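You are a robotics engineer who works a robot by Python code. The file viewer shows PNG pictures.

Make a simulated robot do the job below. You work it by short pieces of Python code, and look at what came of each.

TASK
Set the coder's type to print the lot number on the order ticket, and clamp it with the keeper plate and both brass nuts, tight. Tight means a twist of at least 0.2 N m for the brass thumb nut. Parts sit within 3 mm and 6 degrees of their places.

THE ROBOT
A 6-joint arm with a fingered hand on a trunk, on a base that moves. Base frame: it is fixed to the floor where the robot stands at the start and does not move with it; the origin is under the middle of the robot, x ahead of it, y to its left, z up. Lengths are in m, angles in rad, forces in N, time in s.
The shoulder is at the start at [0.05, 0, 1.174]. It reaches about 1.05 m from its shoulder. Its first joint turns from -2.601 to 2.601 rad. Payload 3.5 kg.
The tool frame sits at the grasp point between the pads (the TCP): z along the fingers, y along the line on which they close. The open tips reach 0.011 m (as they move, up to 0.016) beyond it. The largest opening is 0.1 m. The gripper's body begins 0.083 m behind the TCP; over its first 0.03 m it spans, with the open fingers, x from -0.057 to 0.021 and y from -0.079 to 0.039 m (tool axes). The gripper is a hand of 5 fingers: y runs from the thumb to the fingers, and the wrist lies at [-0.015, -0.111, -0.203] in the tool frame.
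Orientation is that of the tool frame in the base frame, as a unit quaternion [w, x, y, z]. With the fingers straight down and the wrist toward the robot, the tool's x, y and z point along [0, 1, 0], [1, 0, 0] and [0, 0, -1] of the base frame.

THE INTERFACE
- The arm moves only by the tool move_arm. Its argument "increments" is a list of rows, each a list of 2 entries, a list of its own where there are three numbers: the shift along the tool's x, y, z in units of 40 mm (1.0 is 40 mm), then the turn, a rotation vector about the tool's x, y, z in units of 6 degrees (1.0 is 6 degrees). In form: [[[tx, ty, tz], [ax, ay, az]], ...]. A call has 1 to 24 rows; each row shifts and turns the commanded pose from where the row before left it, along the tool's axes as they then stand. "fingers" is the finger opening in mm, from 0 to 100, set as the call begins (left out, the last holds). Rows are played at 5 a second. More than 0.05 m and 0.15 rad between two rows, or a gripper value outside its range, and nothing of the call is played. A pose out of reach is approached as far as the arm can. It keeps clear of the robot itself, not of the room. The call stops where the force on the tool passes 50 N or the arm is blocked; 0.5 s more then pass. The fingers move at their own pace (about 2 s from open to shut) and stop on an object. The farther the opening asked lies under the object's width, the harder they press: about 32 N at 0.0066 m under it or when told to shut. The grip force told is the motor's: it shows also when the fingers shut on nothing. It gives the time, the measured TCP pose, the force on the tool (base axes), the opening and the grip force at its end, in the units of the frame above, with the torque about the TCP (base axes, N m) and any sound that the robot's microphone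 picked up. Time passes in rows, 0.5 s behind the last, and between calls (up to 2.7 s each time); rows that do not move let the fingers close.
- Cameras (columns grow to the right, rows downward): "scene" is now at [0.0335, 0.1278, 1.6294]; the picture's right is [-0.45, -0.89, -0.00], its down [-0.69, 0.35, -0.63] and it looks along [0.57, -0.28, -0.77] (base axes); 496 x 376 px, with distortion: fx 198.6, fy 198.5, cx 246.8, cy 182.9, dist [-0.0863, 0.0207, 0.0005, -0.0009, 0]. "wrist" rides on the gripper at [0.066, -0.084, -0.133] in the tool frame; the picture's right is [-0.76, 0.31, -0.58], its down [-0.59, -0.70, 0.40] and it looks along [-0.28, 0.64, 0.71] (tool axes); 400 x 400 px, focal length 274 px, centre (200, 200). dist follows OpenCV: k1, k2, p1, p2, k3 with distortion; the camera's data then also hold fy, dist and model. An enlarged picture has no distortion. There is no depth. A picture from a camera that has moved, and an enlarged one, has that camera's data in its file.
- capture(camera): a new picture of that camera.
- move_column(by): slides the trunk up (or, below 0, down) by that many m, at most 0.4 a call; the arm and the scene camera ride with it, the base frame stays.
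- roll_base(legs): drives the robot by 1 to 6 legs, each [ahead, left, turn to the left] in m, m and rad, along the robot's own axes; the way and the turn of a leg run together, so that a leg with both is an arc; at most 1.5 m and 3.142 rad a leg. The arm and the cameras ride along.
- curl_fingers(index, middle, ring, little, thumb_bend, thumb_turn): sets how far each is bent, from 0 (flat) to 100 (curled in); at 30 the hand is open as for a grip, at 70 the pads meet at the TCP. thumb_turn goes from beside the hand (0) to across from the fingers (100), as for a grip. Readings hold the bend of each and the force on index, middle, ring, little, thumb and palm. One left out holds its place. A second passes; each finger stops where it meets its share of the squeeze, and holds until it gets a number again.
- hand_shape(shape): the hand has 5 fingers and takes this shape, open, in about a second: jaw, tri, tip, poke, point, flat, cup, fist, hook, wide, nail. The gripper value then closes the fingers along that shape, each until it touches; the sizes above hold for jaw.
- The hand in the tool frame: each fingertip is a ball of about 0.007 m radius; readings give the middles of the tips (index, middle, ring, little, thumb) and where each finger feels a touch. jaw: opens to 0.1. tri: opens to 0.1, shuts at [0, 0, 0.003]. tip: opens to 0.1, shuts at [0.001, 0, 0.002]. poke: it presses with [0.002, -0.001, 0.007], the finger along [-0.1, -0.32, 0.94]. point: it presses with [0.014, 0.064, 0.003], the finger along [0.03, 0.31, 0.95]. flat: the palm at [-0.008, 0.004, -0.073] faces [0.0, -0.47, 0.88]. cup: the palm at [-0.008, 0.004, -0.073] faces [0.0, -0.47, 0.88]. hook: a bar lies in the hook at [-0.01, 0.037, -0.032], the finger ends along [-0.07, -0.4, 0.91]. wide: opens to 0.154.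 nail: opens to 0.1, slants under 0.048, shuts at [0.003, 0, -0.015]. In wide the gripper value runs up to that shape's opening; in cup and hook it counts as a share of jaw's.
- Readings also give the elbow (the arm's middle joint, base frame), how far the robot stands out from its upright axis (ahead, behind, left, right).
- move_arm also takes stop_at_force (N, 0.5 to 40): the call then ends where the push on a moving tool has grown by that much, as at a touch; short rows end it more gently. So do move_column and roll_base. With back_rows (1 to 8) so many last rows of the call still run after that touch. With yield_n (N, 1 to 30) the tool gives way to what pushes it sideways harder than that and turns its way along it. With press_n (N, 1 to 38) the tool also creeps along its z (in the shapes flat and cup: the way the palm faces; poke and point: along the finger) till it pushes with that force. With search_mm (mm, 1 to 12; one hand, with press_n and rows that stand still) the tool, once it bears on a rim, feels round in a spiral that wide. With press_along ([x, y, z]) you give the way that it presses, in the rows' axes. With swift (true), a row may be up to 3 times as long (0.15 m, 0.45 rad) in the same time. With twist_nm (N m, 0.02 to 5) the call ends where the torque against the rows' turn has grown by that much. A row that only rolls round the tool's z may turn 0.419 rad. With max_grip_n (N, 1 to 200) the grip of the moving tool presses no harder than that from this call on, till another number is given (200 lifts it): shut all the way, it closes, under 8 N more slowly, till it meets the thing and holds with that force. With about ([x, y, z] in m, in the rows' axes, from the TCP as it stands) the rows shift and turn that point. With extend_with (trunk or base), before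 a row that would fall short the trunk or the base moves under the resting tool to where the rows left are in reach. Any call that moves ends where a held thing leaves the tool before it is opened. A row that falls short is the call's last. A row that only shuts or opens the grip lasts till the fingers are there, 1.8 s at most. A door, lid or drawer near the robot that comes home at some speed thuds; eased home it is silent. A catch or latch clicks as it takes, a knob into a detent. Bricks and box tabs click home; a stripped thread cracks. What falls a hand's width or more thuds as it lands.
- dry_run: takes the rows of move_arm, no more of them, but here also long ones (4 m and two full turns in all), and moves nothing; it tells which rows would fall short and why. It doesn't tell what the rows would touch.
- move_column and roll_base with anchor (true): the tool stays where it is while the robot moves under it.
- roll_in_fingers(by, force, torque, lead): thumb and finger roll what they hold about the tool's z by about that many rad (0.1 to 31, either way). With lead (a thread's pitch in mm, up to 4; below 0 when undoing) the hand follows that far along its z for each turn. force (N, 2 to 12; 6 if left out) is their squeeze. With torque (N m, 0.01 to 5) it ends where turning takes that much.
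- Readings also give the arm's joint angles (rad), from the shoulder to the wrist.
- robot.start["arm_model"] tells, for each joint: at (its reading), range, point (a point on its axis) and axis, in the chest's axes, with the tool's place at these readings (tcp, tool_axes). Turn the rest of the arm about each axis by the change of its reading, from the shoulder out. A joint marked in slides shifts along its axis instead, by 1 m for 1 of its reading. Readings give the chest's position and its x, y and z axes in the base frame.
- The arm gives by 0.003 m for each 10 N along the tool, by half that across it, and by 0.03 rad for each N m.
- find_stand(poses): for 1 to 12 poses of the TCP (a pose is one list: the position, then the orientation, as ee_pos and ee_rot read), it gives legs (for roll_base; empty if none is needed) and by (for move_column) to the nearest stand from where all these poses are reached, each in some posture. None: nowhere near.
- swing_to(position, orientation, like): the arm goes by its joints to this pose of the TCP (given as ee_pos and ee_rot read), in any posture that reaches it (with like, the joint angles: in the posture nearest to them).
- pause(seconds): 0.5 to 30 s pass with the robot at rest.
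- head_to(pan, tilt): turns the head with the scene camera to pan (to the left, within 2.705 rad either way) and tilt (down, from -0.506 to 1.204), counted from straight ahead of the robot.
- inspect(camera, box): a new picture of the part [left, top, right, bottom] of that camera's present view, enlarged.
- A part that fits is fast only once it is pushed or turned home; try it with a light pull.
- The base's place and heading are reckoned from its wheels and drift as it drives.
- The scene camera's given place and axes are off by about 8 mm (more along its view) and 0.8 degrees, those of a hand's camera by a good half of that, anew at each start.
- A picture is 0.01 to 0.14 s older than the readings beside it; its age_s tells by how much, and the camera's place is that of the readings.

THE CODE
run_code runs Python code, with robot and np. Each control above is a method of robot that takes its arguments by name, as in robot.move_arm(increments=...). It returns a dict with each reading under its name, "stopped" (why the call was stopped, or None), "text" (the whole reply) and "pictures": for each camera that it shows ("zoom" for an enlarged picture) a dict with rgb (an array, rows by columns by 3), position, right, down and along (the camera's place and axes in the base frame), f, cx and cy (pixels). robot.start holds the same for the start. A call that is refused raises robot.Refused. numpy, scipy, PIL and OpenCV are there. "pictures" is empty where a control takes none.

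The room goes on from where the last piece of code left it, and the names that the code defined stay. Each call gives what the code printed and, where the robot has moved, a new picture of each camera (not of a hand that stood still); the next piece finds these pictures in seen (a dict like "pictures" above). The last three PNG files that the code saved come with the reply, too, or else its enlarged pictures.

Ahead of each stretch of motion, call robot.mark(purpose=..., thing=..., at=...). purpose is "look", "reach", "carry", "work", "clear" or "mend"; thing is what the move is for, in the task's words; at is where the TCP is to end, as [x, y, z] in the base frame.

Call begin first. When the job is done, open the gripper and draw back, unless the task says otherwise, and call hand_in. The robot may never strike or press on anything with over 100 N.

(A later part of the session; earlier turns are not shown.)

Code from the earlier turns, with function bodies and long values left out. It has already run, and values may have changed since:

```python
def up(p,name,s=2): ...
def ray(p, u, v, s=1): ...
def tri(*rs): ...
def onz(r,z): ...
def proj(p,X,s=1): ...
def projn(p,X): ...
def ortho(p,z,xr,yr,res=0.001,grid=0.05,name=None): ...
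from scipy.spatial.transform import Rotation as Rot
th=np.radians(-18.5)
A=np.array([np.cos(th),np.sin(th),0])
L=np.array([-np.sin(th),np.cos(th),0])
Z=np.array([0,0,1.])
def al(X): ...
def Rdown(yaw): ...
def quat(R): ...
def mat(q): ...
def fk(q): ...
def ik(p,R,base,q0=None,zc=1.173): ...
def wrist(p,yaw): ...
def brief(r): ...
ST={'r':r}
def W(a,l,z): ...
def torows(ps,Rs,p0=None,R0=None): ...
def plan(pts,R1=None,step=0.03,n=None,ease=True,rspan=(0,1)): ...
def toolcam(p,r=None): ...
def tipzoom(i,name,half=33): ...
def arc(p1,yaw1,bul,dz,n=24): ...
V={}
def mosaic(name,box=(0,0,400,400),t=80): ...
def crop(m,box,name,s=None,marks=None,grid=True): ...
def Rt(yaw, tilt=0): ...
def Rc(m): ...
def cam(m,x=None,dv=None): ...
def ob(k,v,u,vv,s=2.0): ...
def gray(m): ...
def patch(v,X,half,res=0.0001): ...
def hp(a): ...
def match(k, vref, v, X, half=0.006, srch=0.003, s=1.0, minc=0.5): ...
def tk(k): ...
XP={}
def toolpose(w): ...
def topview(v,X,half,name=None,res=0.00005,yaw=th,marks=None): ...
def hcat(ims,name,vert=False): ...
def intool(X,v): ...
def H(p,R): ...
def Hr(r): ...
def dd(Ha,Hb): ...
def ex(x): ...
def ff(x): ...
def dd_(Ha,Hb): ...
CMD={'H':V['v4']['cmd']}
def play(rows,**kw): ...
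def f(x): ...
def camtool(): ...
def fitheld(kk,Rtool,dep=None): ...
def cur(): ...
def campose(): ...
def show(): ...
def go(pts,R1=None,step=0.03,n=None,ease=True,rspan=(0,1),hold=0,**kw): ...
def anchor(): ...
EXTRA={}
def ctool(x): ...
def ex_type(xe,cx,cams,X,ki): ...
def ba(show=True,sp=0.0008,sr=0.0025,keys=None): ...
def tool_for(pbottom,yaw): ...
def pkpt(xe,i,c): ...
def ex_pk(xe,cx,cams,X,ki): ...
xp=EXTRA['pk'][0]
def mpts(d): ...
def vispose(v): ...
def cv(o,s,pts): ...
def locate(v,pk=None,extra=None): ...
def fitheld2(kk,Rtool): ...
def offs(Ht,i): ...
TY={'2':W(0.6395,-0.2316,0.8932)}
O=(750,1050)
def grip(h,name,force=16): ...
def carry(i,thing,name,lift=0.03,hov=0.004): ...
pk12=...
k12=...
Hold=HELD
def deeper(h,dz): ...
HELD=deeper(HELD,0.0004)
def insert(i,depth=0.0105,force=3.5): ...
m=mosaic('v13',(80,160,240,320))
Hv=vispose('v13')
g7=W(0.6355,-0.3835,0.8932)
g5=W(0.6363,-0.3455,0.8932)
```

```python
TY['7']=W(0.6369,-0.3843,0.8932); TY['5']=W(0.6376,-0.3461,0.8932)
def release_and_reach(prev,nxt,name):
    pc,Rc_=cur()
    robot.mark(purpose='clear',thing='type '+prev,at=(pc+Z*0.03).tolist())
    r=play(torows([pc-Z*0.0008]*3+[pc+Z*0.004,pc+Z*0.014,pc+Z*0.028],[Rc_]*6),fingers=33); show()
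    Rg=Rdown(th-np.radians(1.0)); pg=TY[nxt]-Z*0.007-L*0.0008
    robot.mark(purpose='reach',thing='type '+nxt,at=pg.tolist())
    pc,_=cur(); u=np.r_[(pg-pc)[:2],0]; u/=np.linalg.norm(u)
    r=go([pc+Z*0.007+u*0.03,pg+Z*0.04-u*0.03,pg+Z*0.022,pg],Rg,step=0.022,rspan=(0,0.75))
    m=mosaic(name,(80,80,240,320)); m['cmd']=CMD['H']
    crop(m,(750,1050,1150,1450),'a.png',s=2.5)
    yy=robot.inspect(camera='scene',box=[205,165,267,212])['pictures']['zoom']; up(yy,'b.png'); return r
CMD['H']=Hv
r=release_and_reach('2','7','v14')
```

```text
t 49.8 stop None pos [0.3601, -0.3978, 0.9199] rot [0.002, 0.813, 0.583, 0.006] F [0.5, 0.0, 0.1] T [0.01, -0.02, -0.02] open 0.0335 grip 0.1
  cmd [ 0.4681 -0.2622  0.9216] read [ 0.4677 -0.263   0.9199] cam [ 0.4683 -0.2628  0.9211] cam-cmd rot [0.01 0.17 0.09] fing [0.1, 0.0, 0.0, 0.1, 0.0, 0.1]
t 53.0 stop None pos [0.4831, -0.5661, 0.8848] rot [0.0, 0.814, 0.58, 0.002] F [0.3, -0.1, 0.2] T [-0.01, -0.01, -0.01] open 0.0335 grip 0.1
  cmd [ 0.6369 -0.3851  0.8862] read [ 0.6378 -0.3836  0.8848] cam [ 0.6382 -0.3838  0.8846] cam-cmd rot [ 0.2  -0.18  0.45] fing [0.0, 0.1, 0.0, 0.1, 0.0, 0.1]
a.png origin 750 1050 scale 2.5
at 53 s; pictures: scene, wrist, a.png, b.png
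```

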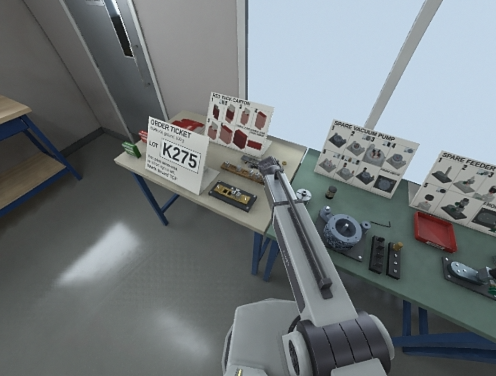

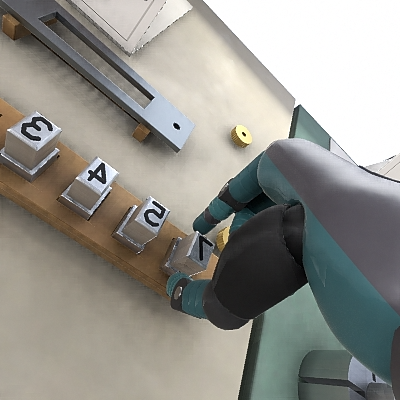

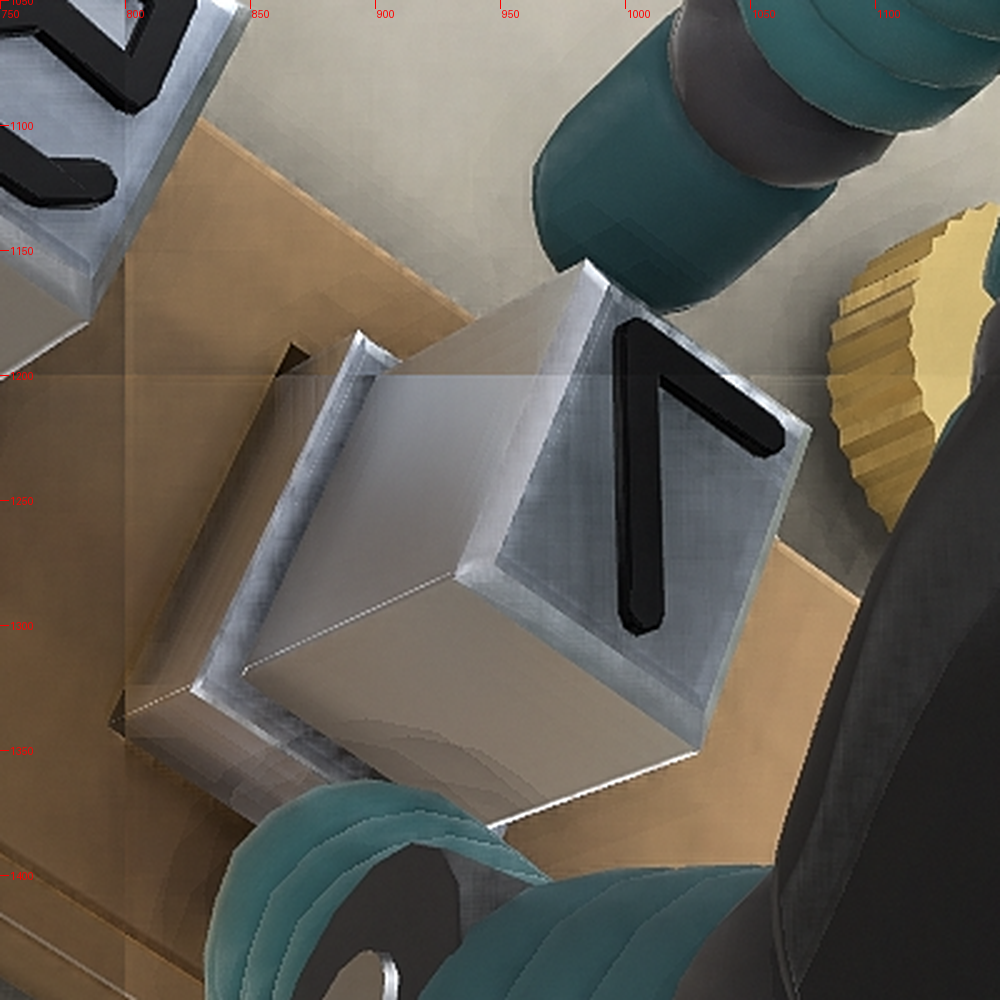

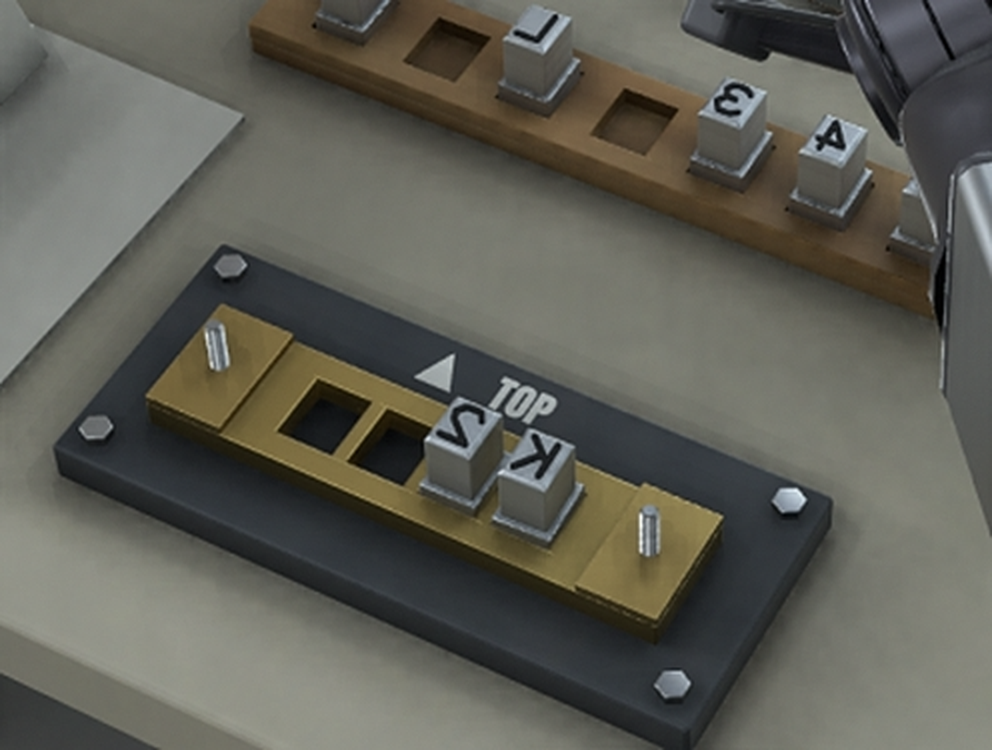

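```python
cm=V['v14']['cmd']; m=mosaic('v14',(0,0,320,400)); m['cmd']=cm
k14=cv(O,2.5,{'tBL':(585,258),'tBR':(812,429),'tFR':(699,751),'tFL':(453,574),'bFL':(243,672),'fBL':(359,329),'fFL':(190,688)})
h=fitheld2(k14,cur()[1])
if np.abs(h['p'][:2]).max()<0.003:
    robot.mark(purpose='reach',thing='type 7',at=cur()[0].tolist()); r=grip(h,'v15')
crop(V['v14'],(300,100,1350,900),'b.png',s=1)
```

```text
top in tool [-0.08 -2.23 -8.06] rot right/away/up [-0.23 -0.33 -1.81] rms 0.5 sd [0.25 0.32 0.52 0.32 0.34 0.29]
shift [-0.6412 -2.2711  0.    ]
t 54.7 stop None pos [0.4789, -0.5665, 0.8852] rot [0.001, 0.814, 0.58, 0.002] F [-0.5, -1.4, 0.2] T [-0.06, -0.01, -0.04] open 0.0198 grip 16.1
  cmd [ 0.6346 -0.3857  0.8862] read [ 0.6339 -0.3853  0.8852] cam [ 0.6356 -0.3842  0.8856] cam-cmd rot [ 0.12 -0.17  0.48] fing [13.1, 0.1, 0.0, 0.1, 13.3, 0.0]
[[0.0028, 0.0166, 0.004], [-0.0082, -0.0158, -0.0417], [-0.0233, -0.0184, -0.0475], [-0.0312, -0.018, -0.0571], [0.0005, -0.0136, 0.0021]] [[0.0023, 0.0122, 0.0036], None, None, None, [0.0016, -0.0076, 0.0018]]
a.png origin 750 1050 scale 2.5
b.png origin 300 100 scale 1
at 55 s; pictures: scene, wrist, a.png, b.png
```

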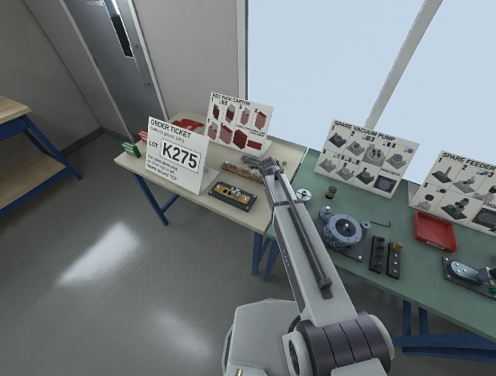

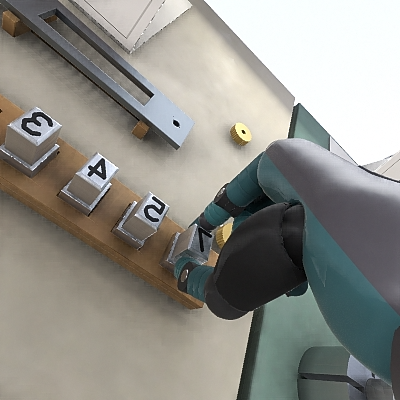

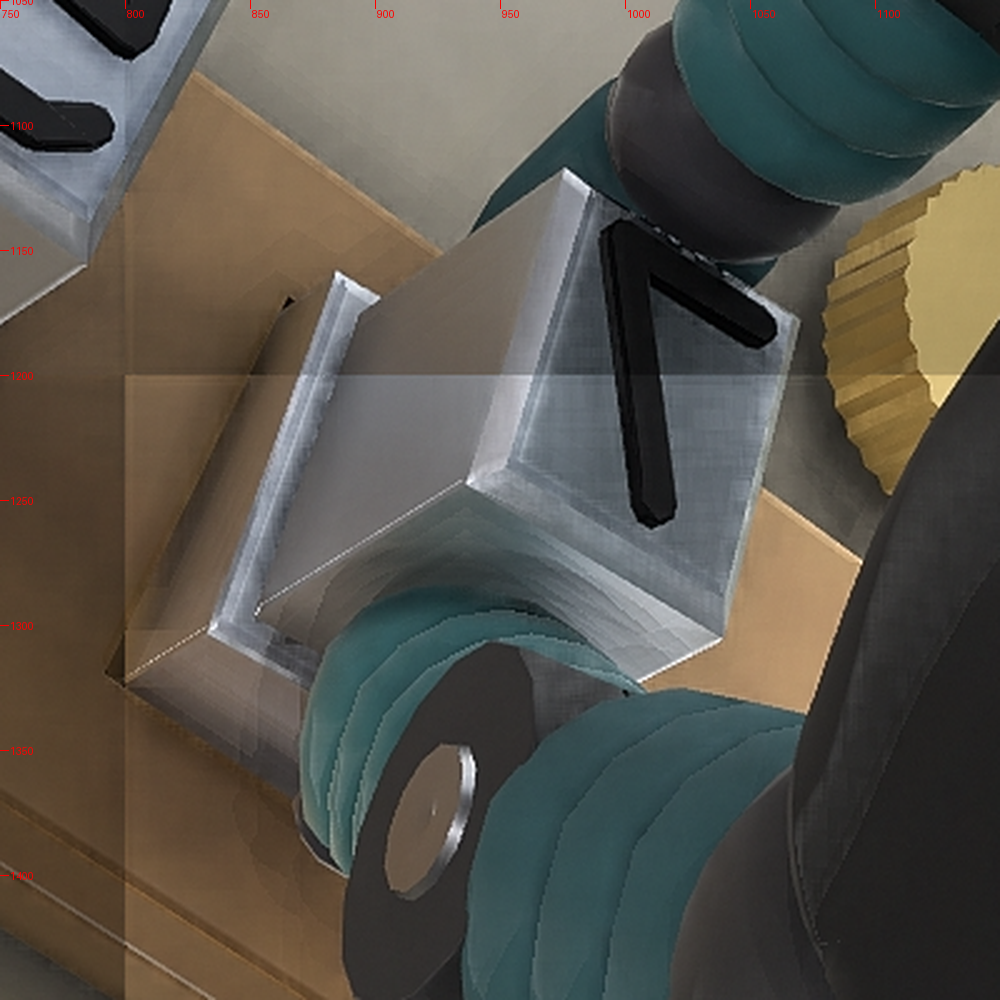

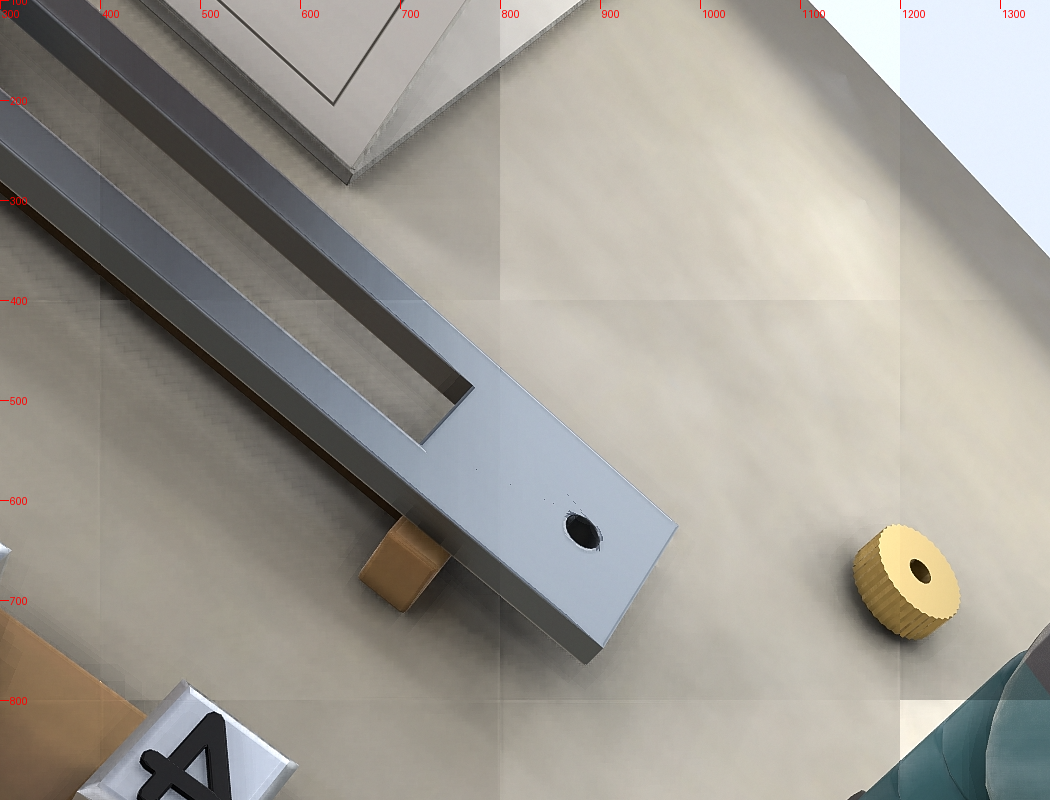

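```python
k15=cv(O,2.5,{'tBL':(565,167),'tBR':(801,320),'tFR':(723,639),'tFL':(464,481),'bFL':(255,611),'fBL':(337,269),'fFL':(208,629)})
HELD=fitheld2(k15,cur()[1])
anchor(); r=carry(3,'type 7','v16',lift=0.048,hov=0.005)
```

```text
top in tool [ 2.6   1.88 -9.4 ] rot right/away/up [-3.54 -1.95  2.06] rms 0.54 sd [0.25 0.33 0.52 0.32 0.34 0.29]
t 59.5 stop None pos [0.3684, -0.3725, 0.9052] rot [0.014, 0.833, 0.552, 0.028] F [-0.8, 0.2, -0.8] T [0.01, 0.03, 0.04] open 0.0141 grip 15.3
  cmd [ 0.4675 -0.2367  0.9056] read [ 0.4676 -0.2364  0.9052] cam [ 0.4674 -0.237   0.9074] cam-cmd rot [-0.3   0.18 -0.44] fing [14.2, 0.1, 0.0, 0.0, 13.9, 0.0]
[[0.0009, 0.0153, 0.0026], [-0.0084, -0.0155, -0.0483], [-0.0237, -0.0192, -0.0561], [-0.0321, -0.0172, -0.0627], [0.004, -0.0137, 0.0033]] [[0.0008, 0.0106, 0.0027], None, None, None, [0.0023, -0.0086, 0.0031]]
a.png origin 750 1050 scale 2.5
b.png origin 150 850 scale 1.3
at 59 s; pictures: scene, wrist, a.png, b.png
```

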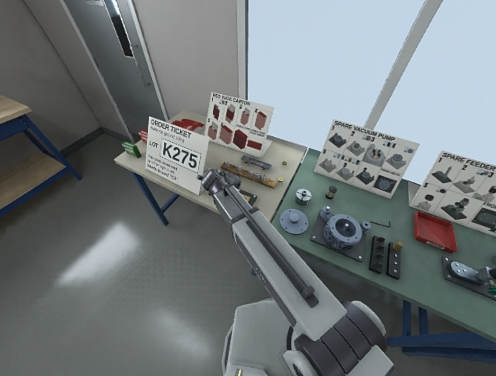

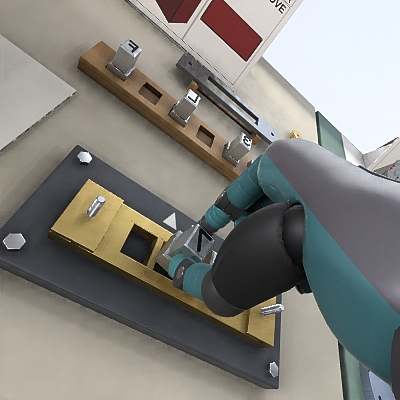

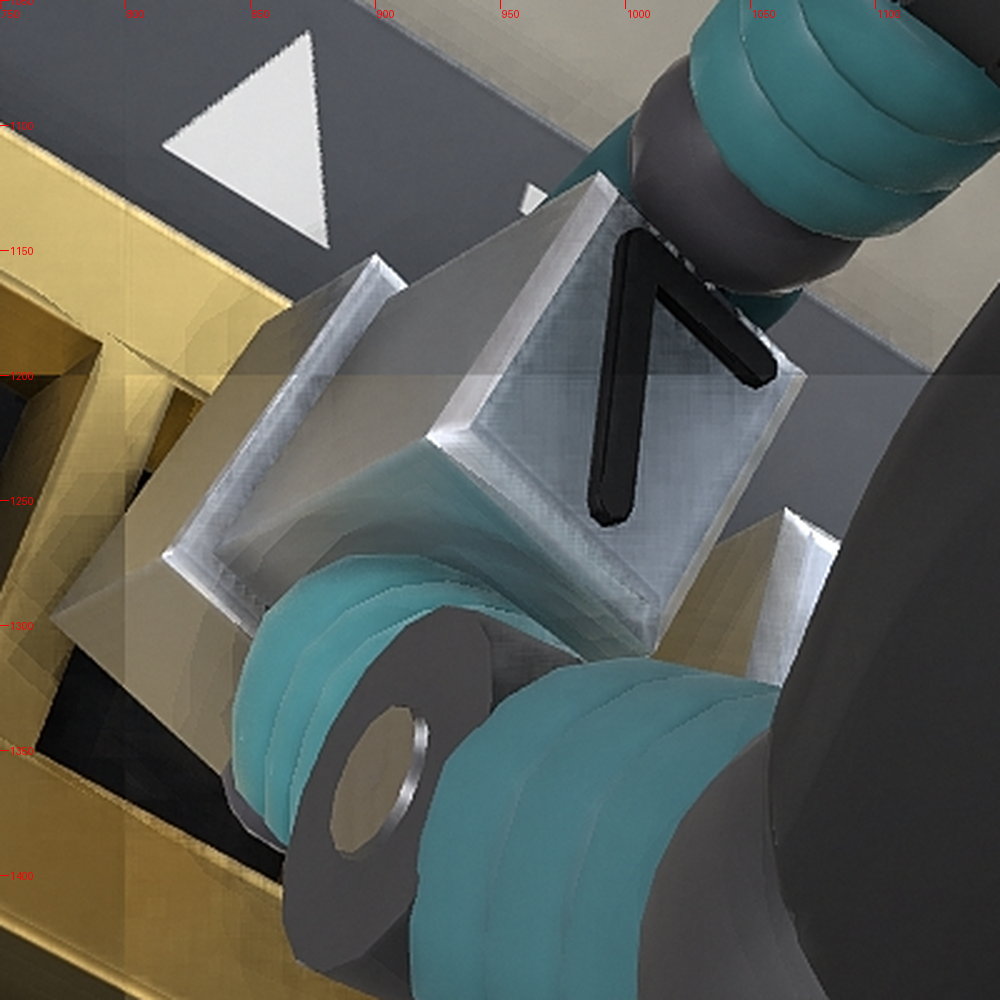

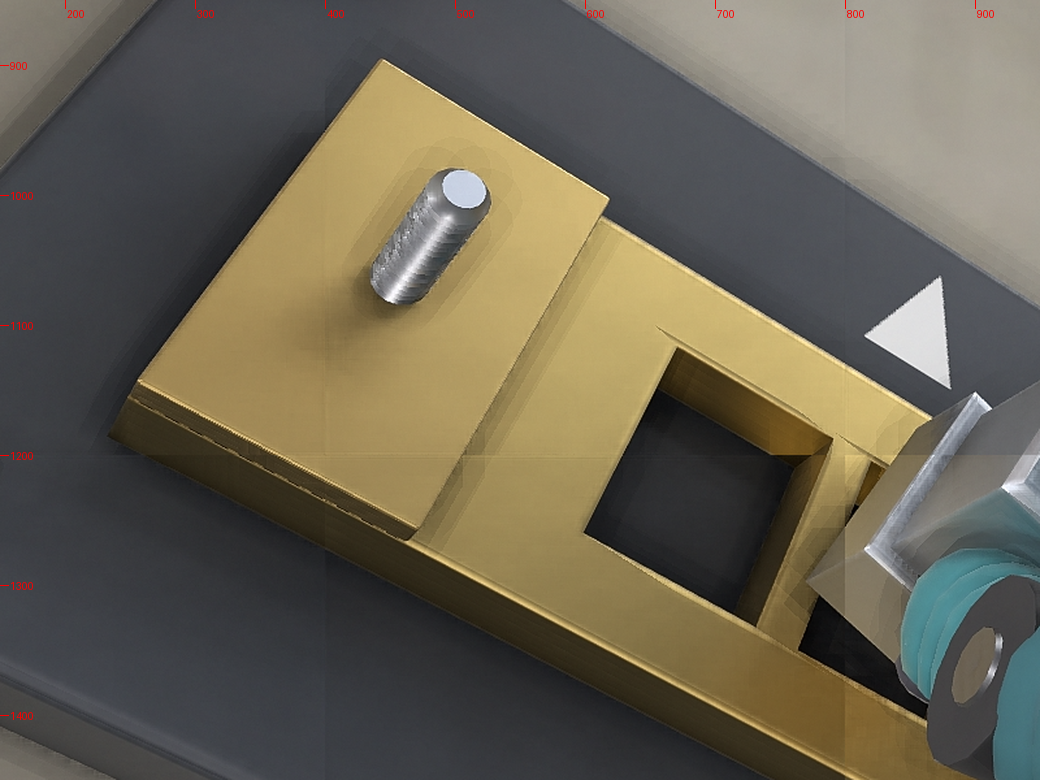

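```python
pk16=cv((150,850),1.3,{(4,'BL'):(678,347),(4,'BR'):(833,438),(4,'FR'):(757,628),(4,'FL'):(584,532)})
pk16.update(cv(O,2.5,{(3,'BL'):(175,386),(3,'FL'):(35,749)}))
for k,(u,v) in cv(O,2.5,{'triA':(309,30),'triB':(161,145),'triC':(329,249)}).items(): ob(k,'v16',u,v,1.5)
for k,(u,v) in cv((150,850),1.3,{'padBL':(383,59),'padBR':(609,199)}).items(): ob(k,'v16',u,v,3)
locate('v16',pk16)
k16=cv(O,2.5,{'tBL':(598,171),'tBR':(806,374),'tFR':(655,655),'tFL':(425,436),'bFL':(211,551),'fBL':(375,253),'fFL':(161,555),'gFL':(50,616),'gBL':(263,324)})
Hv=vispose('v16'); Hold=HELD; HELD=fitheld2(k16,Hv[:3,:3]); offs(Hv,3)
```

```text
locate v16 n 11 dv [ 0.82  0.07 -0.68  1.21 -0.41  0.28] rms 0.4 vis-cmd [ 0.67  0.26  1.04 -0.22  0.17 -0.43]
top in tool [ 3.18  1.09 -9.1 ] rot right/away/up [  2.     1.73 -14.08] rms 0.57 sd [0.22 0.3  0.48 0.22 0.23 0.24]
foot - pocket (a,l,z) mm [1.28 1.8  5.73] rot right/away/up [  1.98   1.75 -13.08]
at 59 s; pictures: none, as the robot has not moved
```

```python
CMD['H']=Hv; HELD=deeper(HELD,0.0003)
p,R=tool_for(pkpt(xp,3,'C')+Z*0.0028,xp[3])
robot.mark(purpose='carry',thing='type 7',at=(p-Z*0.012).tolist())
r=go([p],R,n=5); print(r['fingertips'],r.get('touch'))
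m=mosaic('v17',(0,160,240,320)); m['cmd']=CMD['H']; crop(m,(750,1050,1150,1450),'a.png',s=2.5); crop(m,(150,850,950,1450),'b.png',s=1.3)
```

```text
t 61.0 stop None pos [0.3678, -0.3745, 0.9029] rot [0.009, 0.763, 0.646, 0.01] F [-0.3, -0.2, 0.0] T [0.02, 0.01, 0.01] open 0.0205 grip 16.3
  cmd [ 0.4683 -0.2377  0.9042] read [ 0.4676 -0.2384  0.9029] cam [ 0.4688 -0.2374  0.9029] cam-cmd rot [ 0.12 -0.2   0.31] fing [13.5, 0.0, 0.0, 0.0, 13.5, 0.0]
[[0.0025, 0.0144, 0.0032], [-0.0084, -0.0155, -0.0483], [-0.0237, -0.0192, -0.0561], [-0.0321, -0.0172, -0.0627], [0.0004, -0.0143, 0.002]] [[0.0025, 0.0108, 0.0025], None, None, None, [0.0015, -0.0092, 0.0024]]
a.png origin 750 1050 scale 2.5
b.png origin 150 850 scale 1.3
at 61 s; pictures: scene, wrist, a.png, b.png
```

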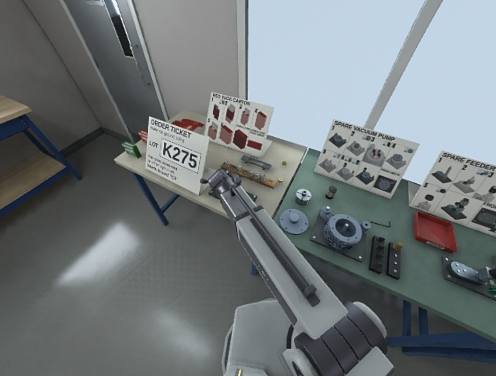

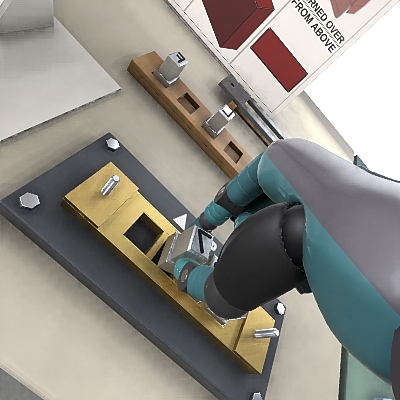

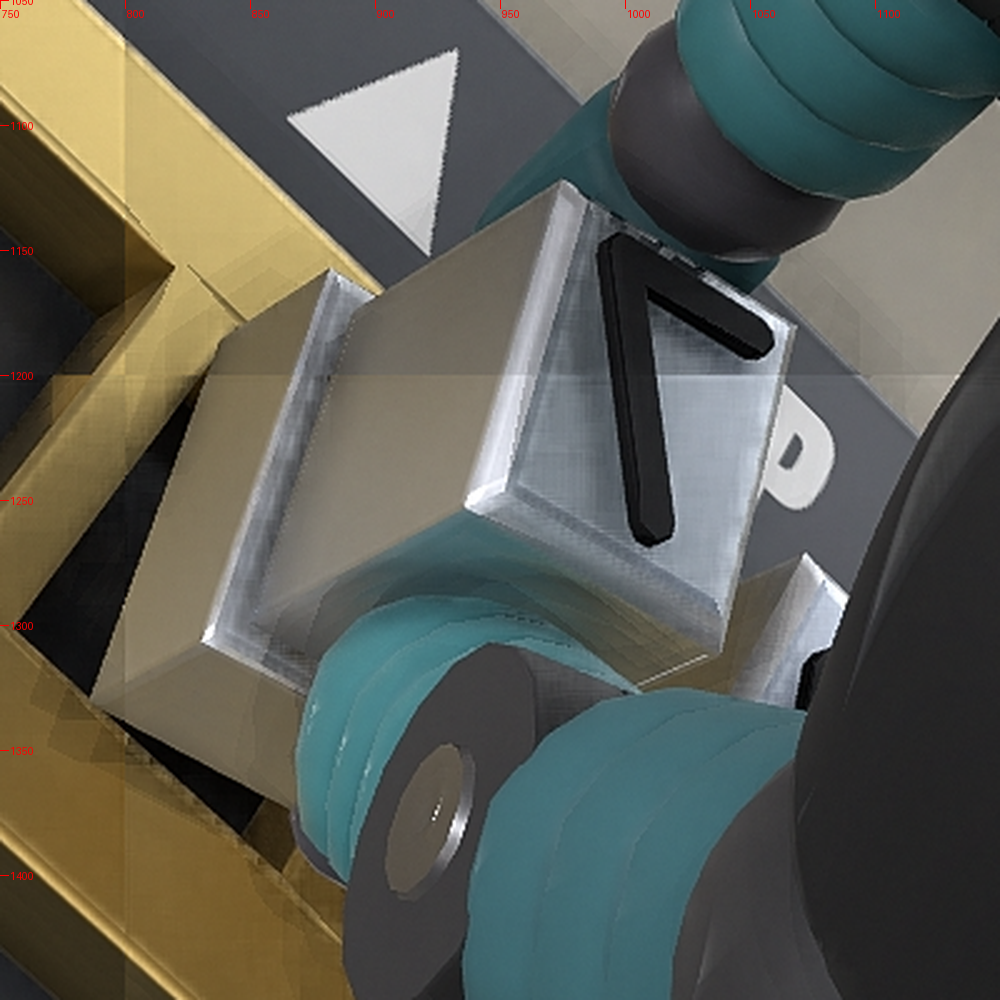

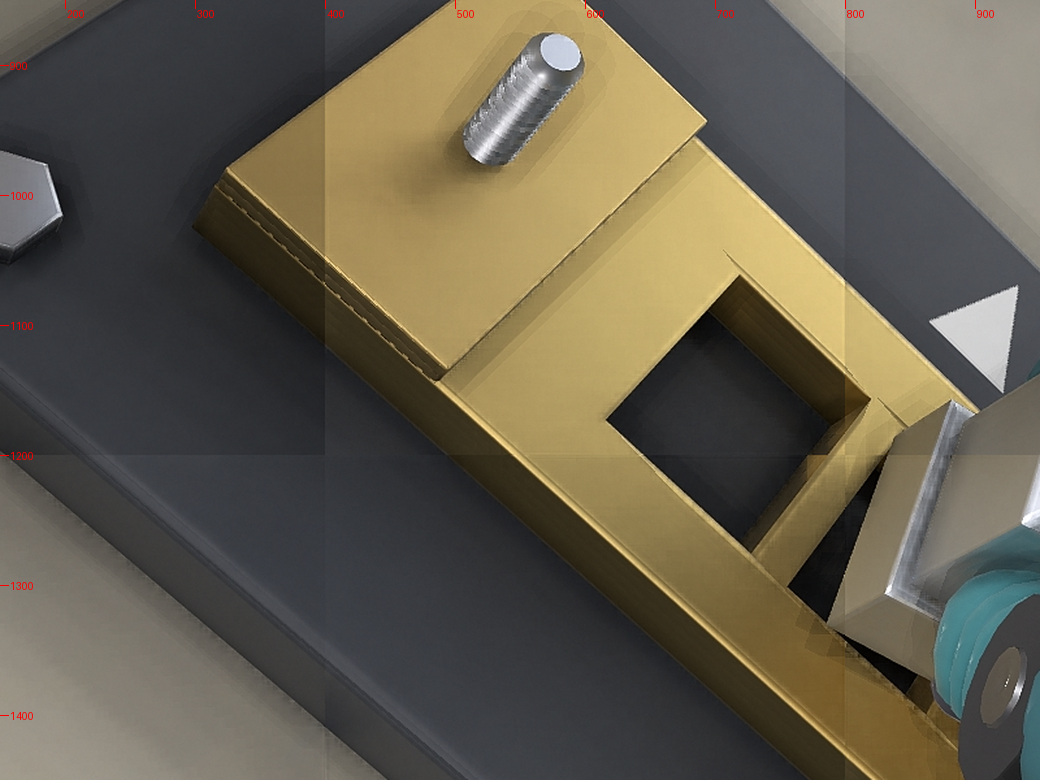

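```python
pk17=cv((150,850),1.3,{(4,'BL'):(739,275),(4,'BR'):(871,399),(4,'FR'):(753,554),(4,'FL'):(606,420)})
pk17.update(cv(O,2.5,{(3,'FL'):(19,627)}))
for k,(u,v) in cv(O,2.5,{'triA':(459,47),'triB':(286,117),'triC':(429,257)}).items(): ob(k,'v17',u,v,1.5)
ob('padBR','v17',150+707/1.3,850+121/1.3,3)
locate('v17',pk17)
k17=cv(O,2.5,{'tBL':(562,179),'tBR':(798,327),'tFR':(723,650),'tFL':(465,504),'bFL':(252,622),'fBL':(331,267),'fFL':(200,641),'gFL':(91,698),'gBL':(219,341)})
Hv=vispose('v17'); H16=HELD; HELD=fitheld2(k17,Hv[:3,:3]); offs(Hv,3); H17=HELD
CMD['H']=Hv
HELD={'p':0.3*H16['p']+0.7*H17['p'],'R':Rot.from_matrix([H16['R'],H17['R']]).mean([0.3,0.7]).as_matrix()}
p,R=tool_for(pkpt(xp,3,'C')+Z*0.003,xp[3])
robot.mark(purpose='mend',thing='type 7',at=p.tolist())
r=go([p],R,n=5,hold=3,max_grip_n=8); print(r['fingertips'],r.get('touch'))
m=mosaic('v18',(0,160,240,320)); m['cmd']=CMD['H']
r=robot.pause(seconds=1.0); ST['r']=r; brief(r); print(r['finger forces'],r['fingertips'],r.get('touch'))
m=mosaic('v19',(0,160,240,320)); m['cmd']=CMD['H']
crop(V['v18'],(750,1050,1150,1450),'c.png',s=1.5); crop(m,(750,1050,1150,1450),'a.png',s=2.5); crop(m,(150,850,950,1450),'b.png',s=1.3)
```

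```text
locate v17 n 9 dv [-0.38 -0.28  0.31 -1.03 -0.8  -2.07] rms 0.37 vis-cmd [ 0.31 -0.4  -0.84  0.08 -0.26  0.2 ]
top in tool [ 2.33  1.26 -9.21] rot right/away/up [-0.39 -0.62 13.66] rms 0.74 sd [0.23 0.3  0.47 0.23 0.24 0.25]
foot - pocket (a,l,z) mm [ 0.13 -1.5   2.38] rot right/away/up [-0.38 -0.62 14.67]
t 62.7 stop None pos [0.3682, -0.3737, 0.9028] rot [0.008, 0.819, 0.574, 0.012] F [0.7, -0.6, -0.7] T [-0.01, -0.01, -0.01] open 0.0195 grip 7.8
  cmd [ 0.4679 -0.237   0.904 ] read [ 0.4677 -0.2376  0.9028] cam [ 0.4678 -0.2365  0.9043] cam-cmd rot [-0.08  0.27  0.09] fing [5.8, 0.1, 0.0, 0.1, 5.8, 0.0]
[[0.0001, 0.0156, 0.003], [-0.0084, -0.0155, -0.0483], [-0.0237, -0.0192, -0.0561], [-0.0321, -0.0172, -0.0627], [0.0006, -0.0128, 0.0021]] [[0.0007, 0.0115, 0.0023], None, None, None, [0.0005, -0.0088, 0.0033]]
t 63.7 stop None pos [0.3683, -0.3737, 0.9028] rot [0.008, 0.819, 0.574, 0.013] F [0.1, 0.1, -0.6] T [0.01, -0.01, -0.03] open 0.0195 grip 8.3
[5.8, 0.0, 0.0, 0.1, 5.8, 0.1] [[0.0001, 0.0156, 0.003], [-0.0084, -0.0155, -0.0483], [-0.0237, -0.0192, -0.0561], [-0.0321, -0.0172, -0.0627], [0.0006, -0.0128, 0.0021]] [[0.0005, 0.012, 0.0031], None, None, None, [0.0006, -0.0093, 0.0033]]
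c.png origin 750 1050 scale 1.5
a.png origin 750 1050 scale 2.5
b.png origin 150 850 scale 1.3
at 64 s; pictures: scene, wrist, c.png, a.png, b.png
```

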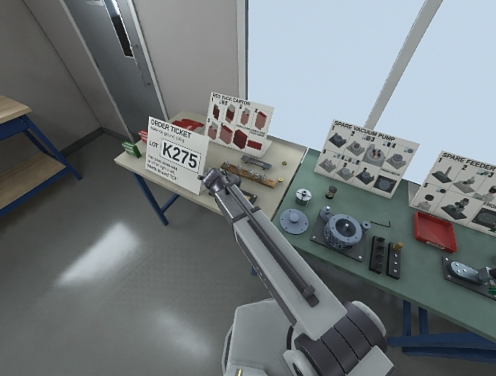

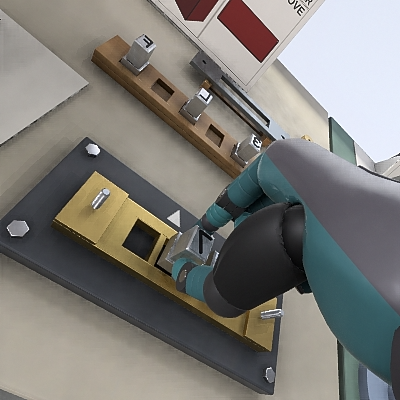

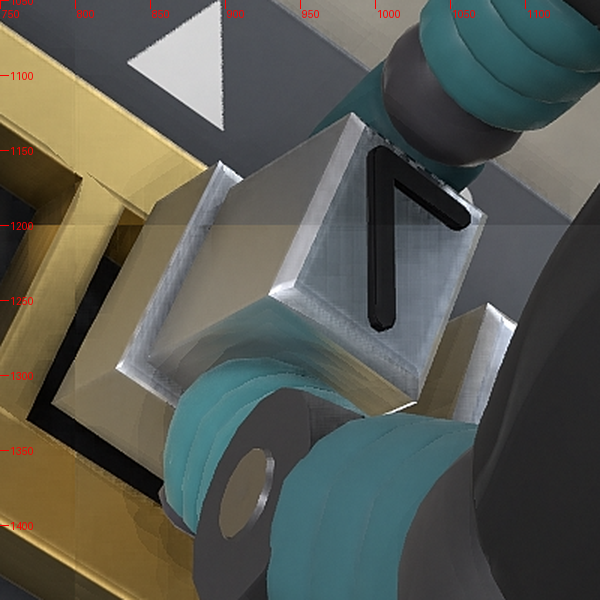

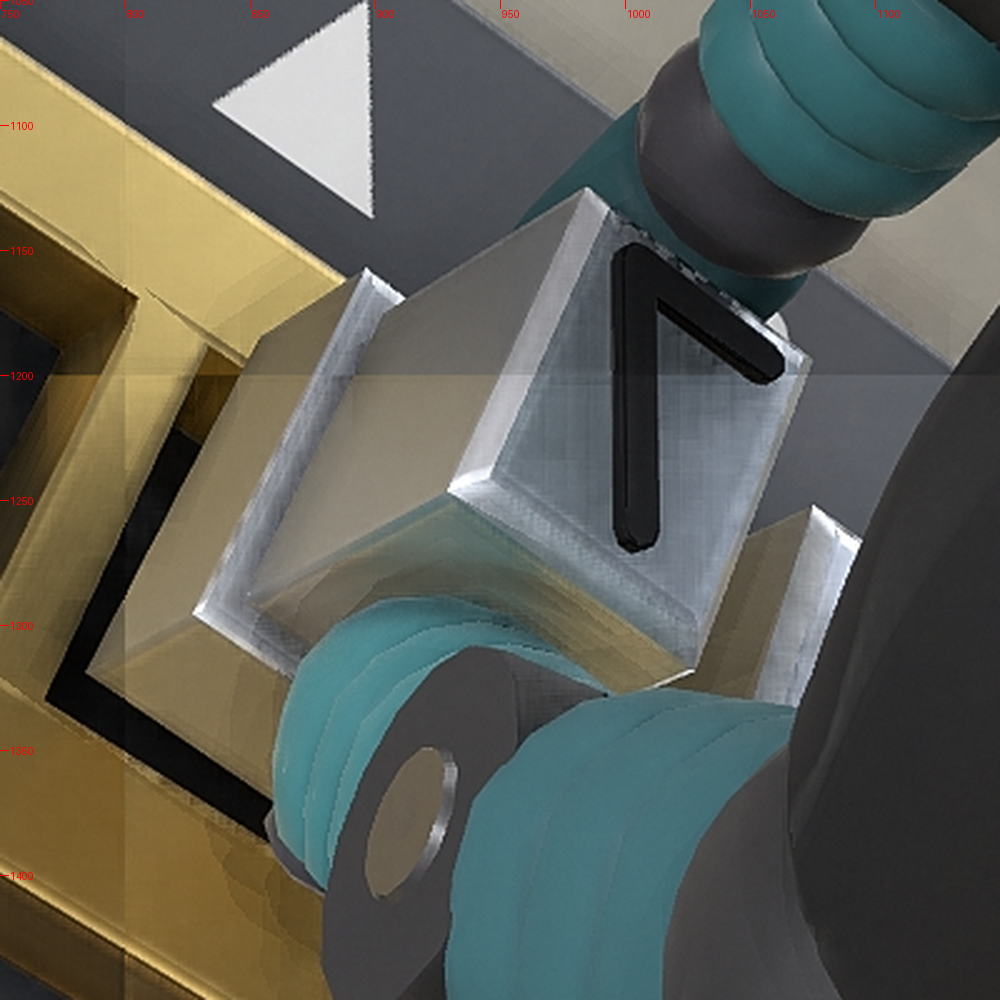

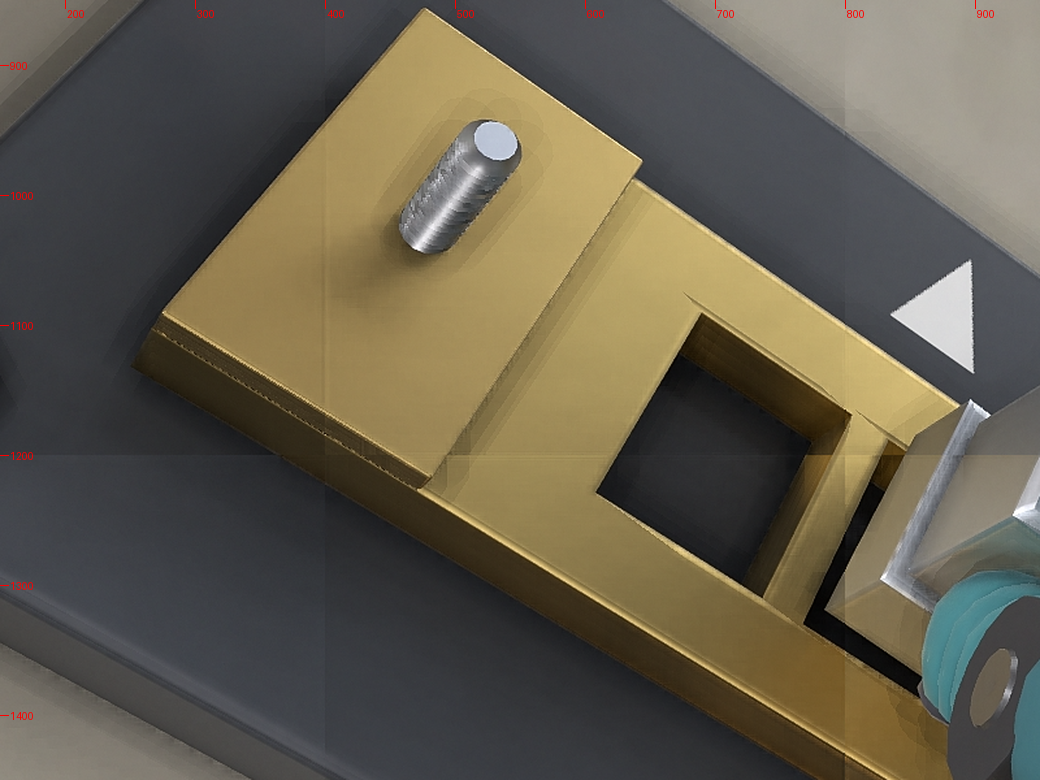

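```python
pk19=cv((150,850),1.3,{(4,'BL'):(701,313),(4,'BR'):(852,414),(4,'FR'):(763,597),(4,'FL'):(595,492)})
pk19.update(cv(O,2.5,{(3,'FL'):(44,698),(3,'BL'):(208,346)}))
for k,(u,v) in cv(O,2.5,{'triB':(211,105),'triC':(373,220)}).items(): ob(k,'v19',u,v,1.5)
for k,(u,v) in cv((150,850),1.3,{'padBL':(426,8),'padBR':(642,160),'triA':(972,259)}).items(): ob(k,'v19',u,v,3)
locate('v19',pk19)
k19=cv(O,2.5,{'tBL':(585,186),'tBR':(813,360),'tFR':(695,671),'tFL':(446,490),'bFL':(243,595),'fBL':(366,266),'fFL':(192,613),'gFL':(85,674),'gBL':(258,339)})
Hv=vispose('v19'); HELD=fitheld2(k19,Hv[:3,:3]); offs(Hv,3)
CMD['H']=Hv; HELD=deeper(HELD,0.0002)
robot.mark(purpose='carry',thing='type 7',at=(cur()[0]-Z*0.012).tolist())
r=insert(3); print(r['fingertips'])
m=mosaic('v20',(80,160,240,320)); m['cmd']=CMD['H']
crop(m,(750,1050,1150,1450),'a.png',s=2.5)
```

```text
locate v19 n 11 dv [ 0.19 -0.34 -0.18  0.08 -0.55 -0.38] rms 0.31 vis-cmd [ 0.23  0.25  0.08 -0.06  0.24  0.08]
top in tool [ 2.13  0.73 -9.11] rot right/away/up [ 1.17 -1.07 -3.47] rms 0.74 sd [0.23 0.3  0.48 0.22 0.23 0.24]
foot - pocket (a,l,z) mm [ 0.39 -0.79  3.09] rot right/away/up [ 1.18 -1.06 -2.47]
t 66.3 stop stopped in row 9: the force on the tool changed by as much as was asked; the commanded pose now lies on the row's line, as far along as the tool got pos [0.3689, -0.3721, 0.8912] rot [-0.005, 0.807, 0.59, 0.013] F [-0.7, 1.0, 0.8] T [0.06, 0.06, 0.01] open 0.0195 grip 7.4
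  cmd [ 0.4681 -0.2363  0.8907] read [ 0.4679 -0.2358  0.8912] cam [ 0.4676 -0.2356  0.8931] cam-cmd rot [-0.11 -0.28 -0.24] fing [5.8, 0.0, 0.0, 0.1, 6.5, 0.1]
rim level tcp z 0.9012259478255102
[[0.0001, 0.0156, 0.003], [-0.0084, -0.0155, -0.0483], [-0.0237, -0.0192, -0.0561], [-0.0321, -0.0172, -0.0627], [0.0004, -0.0142, 0.0029]]
a.png origin 750 1050 scale 2.5
at 66 s; pictures: scene, wrist, a.png
```

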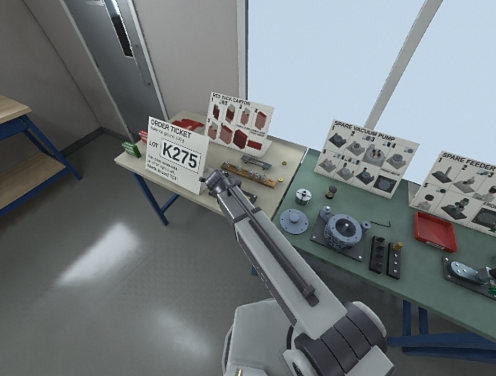

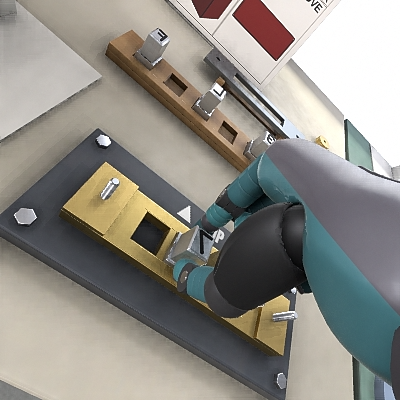

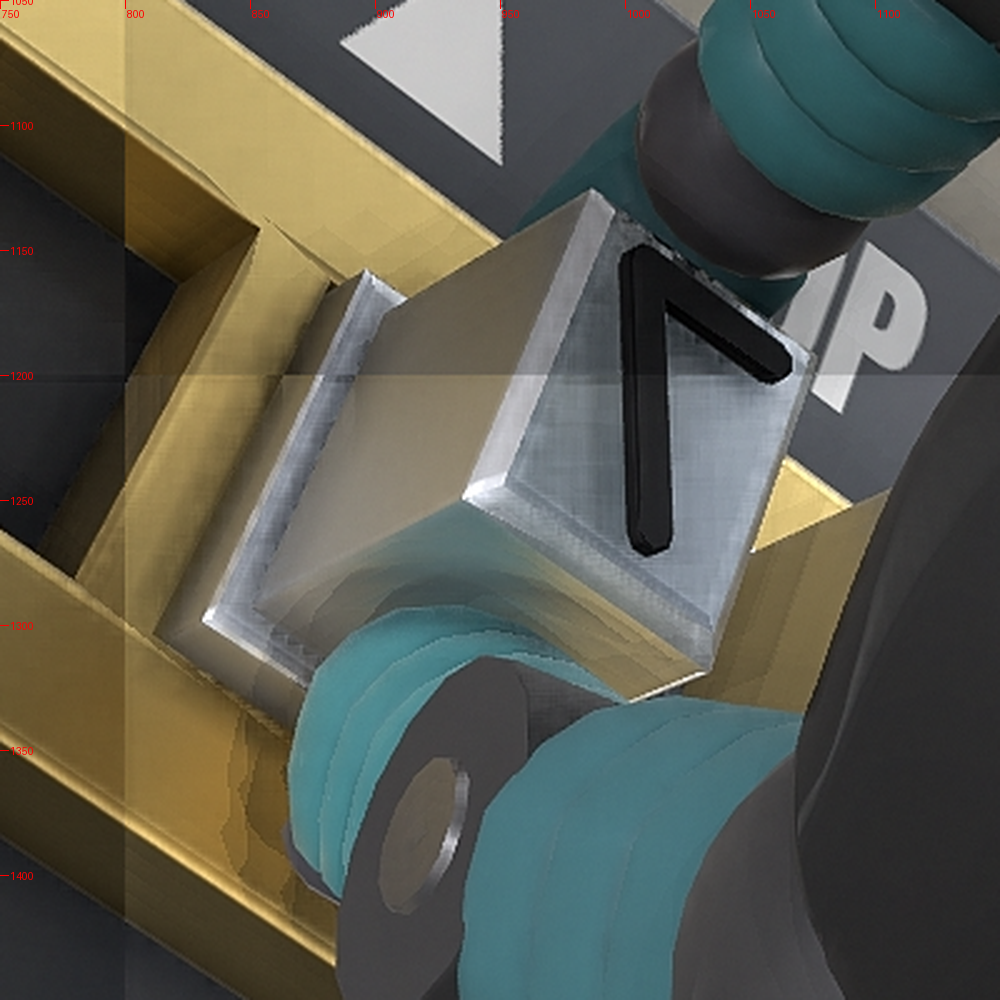

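```python
for k,(u,v) in cv(O,2.5,{'triB':(339,43),'triC':(502,166)}).items(): ob(k,'v20',u,v,1.5)
locate('v20',cv(O,2.5,{(4,'BR'):(260,230),(4,'FR'):(74,579)})); Hv=vispose('v20'); offs(Hv,3); CMD['H']=Hv
TY['5']=TY['5']-A*0.001+Z*0.0005
r=release_and_reach('7','5','v21')
```

```text
locate v20 n 4 dv [-0.06 -0.3  -0.03 -0.54  0.44 -0.05] rms 0.17 vis-cmd [-0.52  0.32  2.36 -0.15 -0.26 -0.25]
foot - pocket (a,l,z) mm [-0.4   0.25 -8.14] rot right/away/up [ 0.26 -0.14 -0.25]
t 72.8 stop None pos [0.3678, -0.3732, 0.9199] rot [-0.005, 0.807, 0.59, 0.013] F [-0.6, -0.4, 0.3] T [-0.02, -0.03, -0.01] open 0.0285 grip 0.2
  cmd [ 0.4676 -0.236   0.9211] read [ 0.4672 -0.2372  0.9199] cam [ 0.4674 -0.2357  0.9219] cam-cmd rot [-0.04  0.03  0.05] fing [0.0, 0.0, 0.0, 0.0, 0.0, 0.0]
t 76.0 stop None pos [0.4923, -0.5296, 0.8838] rot [-0.002, 0.816, 0.577, -0.001] F [0.2, 1.1, 0.6] T [0.01, 0.04, -0.01] open 0.0285 grip 0.0
  cmd [ 0.6366 -0.3469  0.8867] read [ 0.6349 -0.346   0.8838] cam [ 0.6359 -0.3466  0.8857] cam-cmd rot [-0.04  0.24 -0.08] fing [0.0, 0.0, 0.0, 0.1, 0.0, 0.1]
a.png origin 750 1050 scale 2.5
at 76 s; pictures: scene, wrist, a.png, b.png
```

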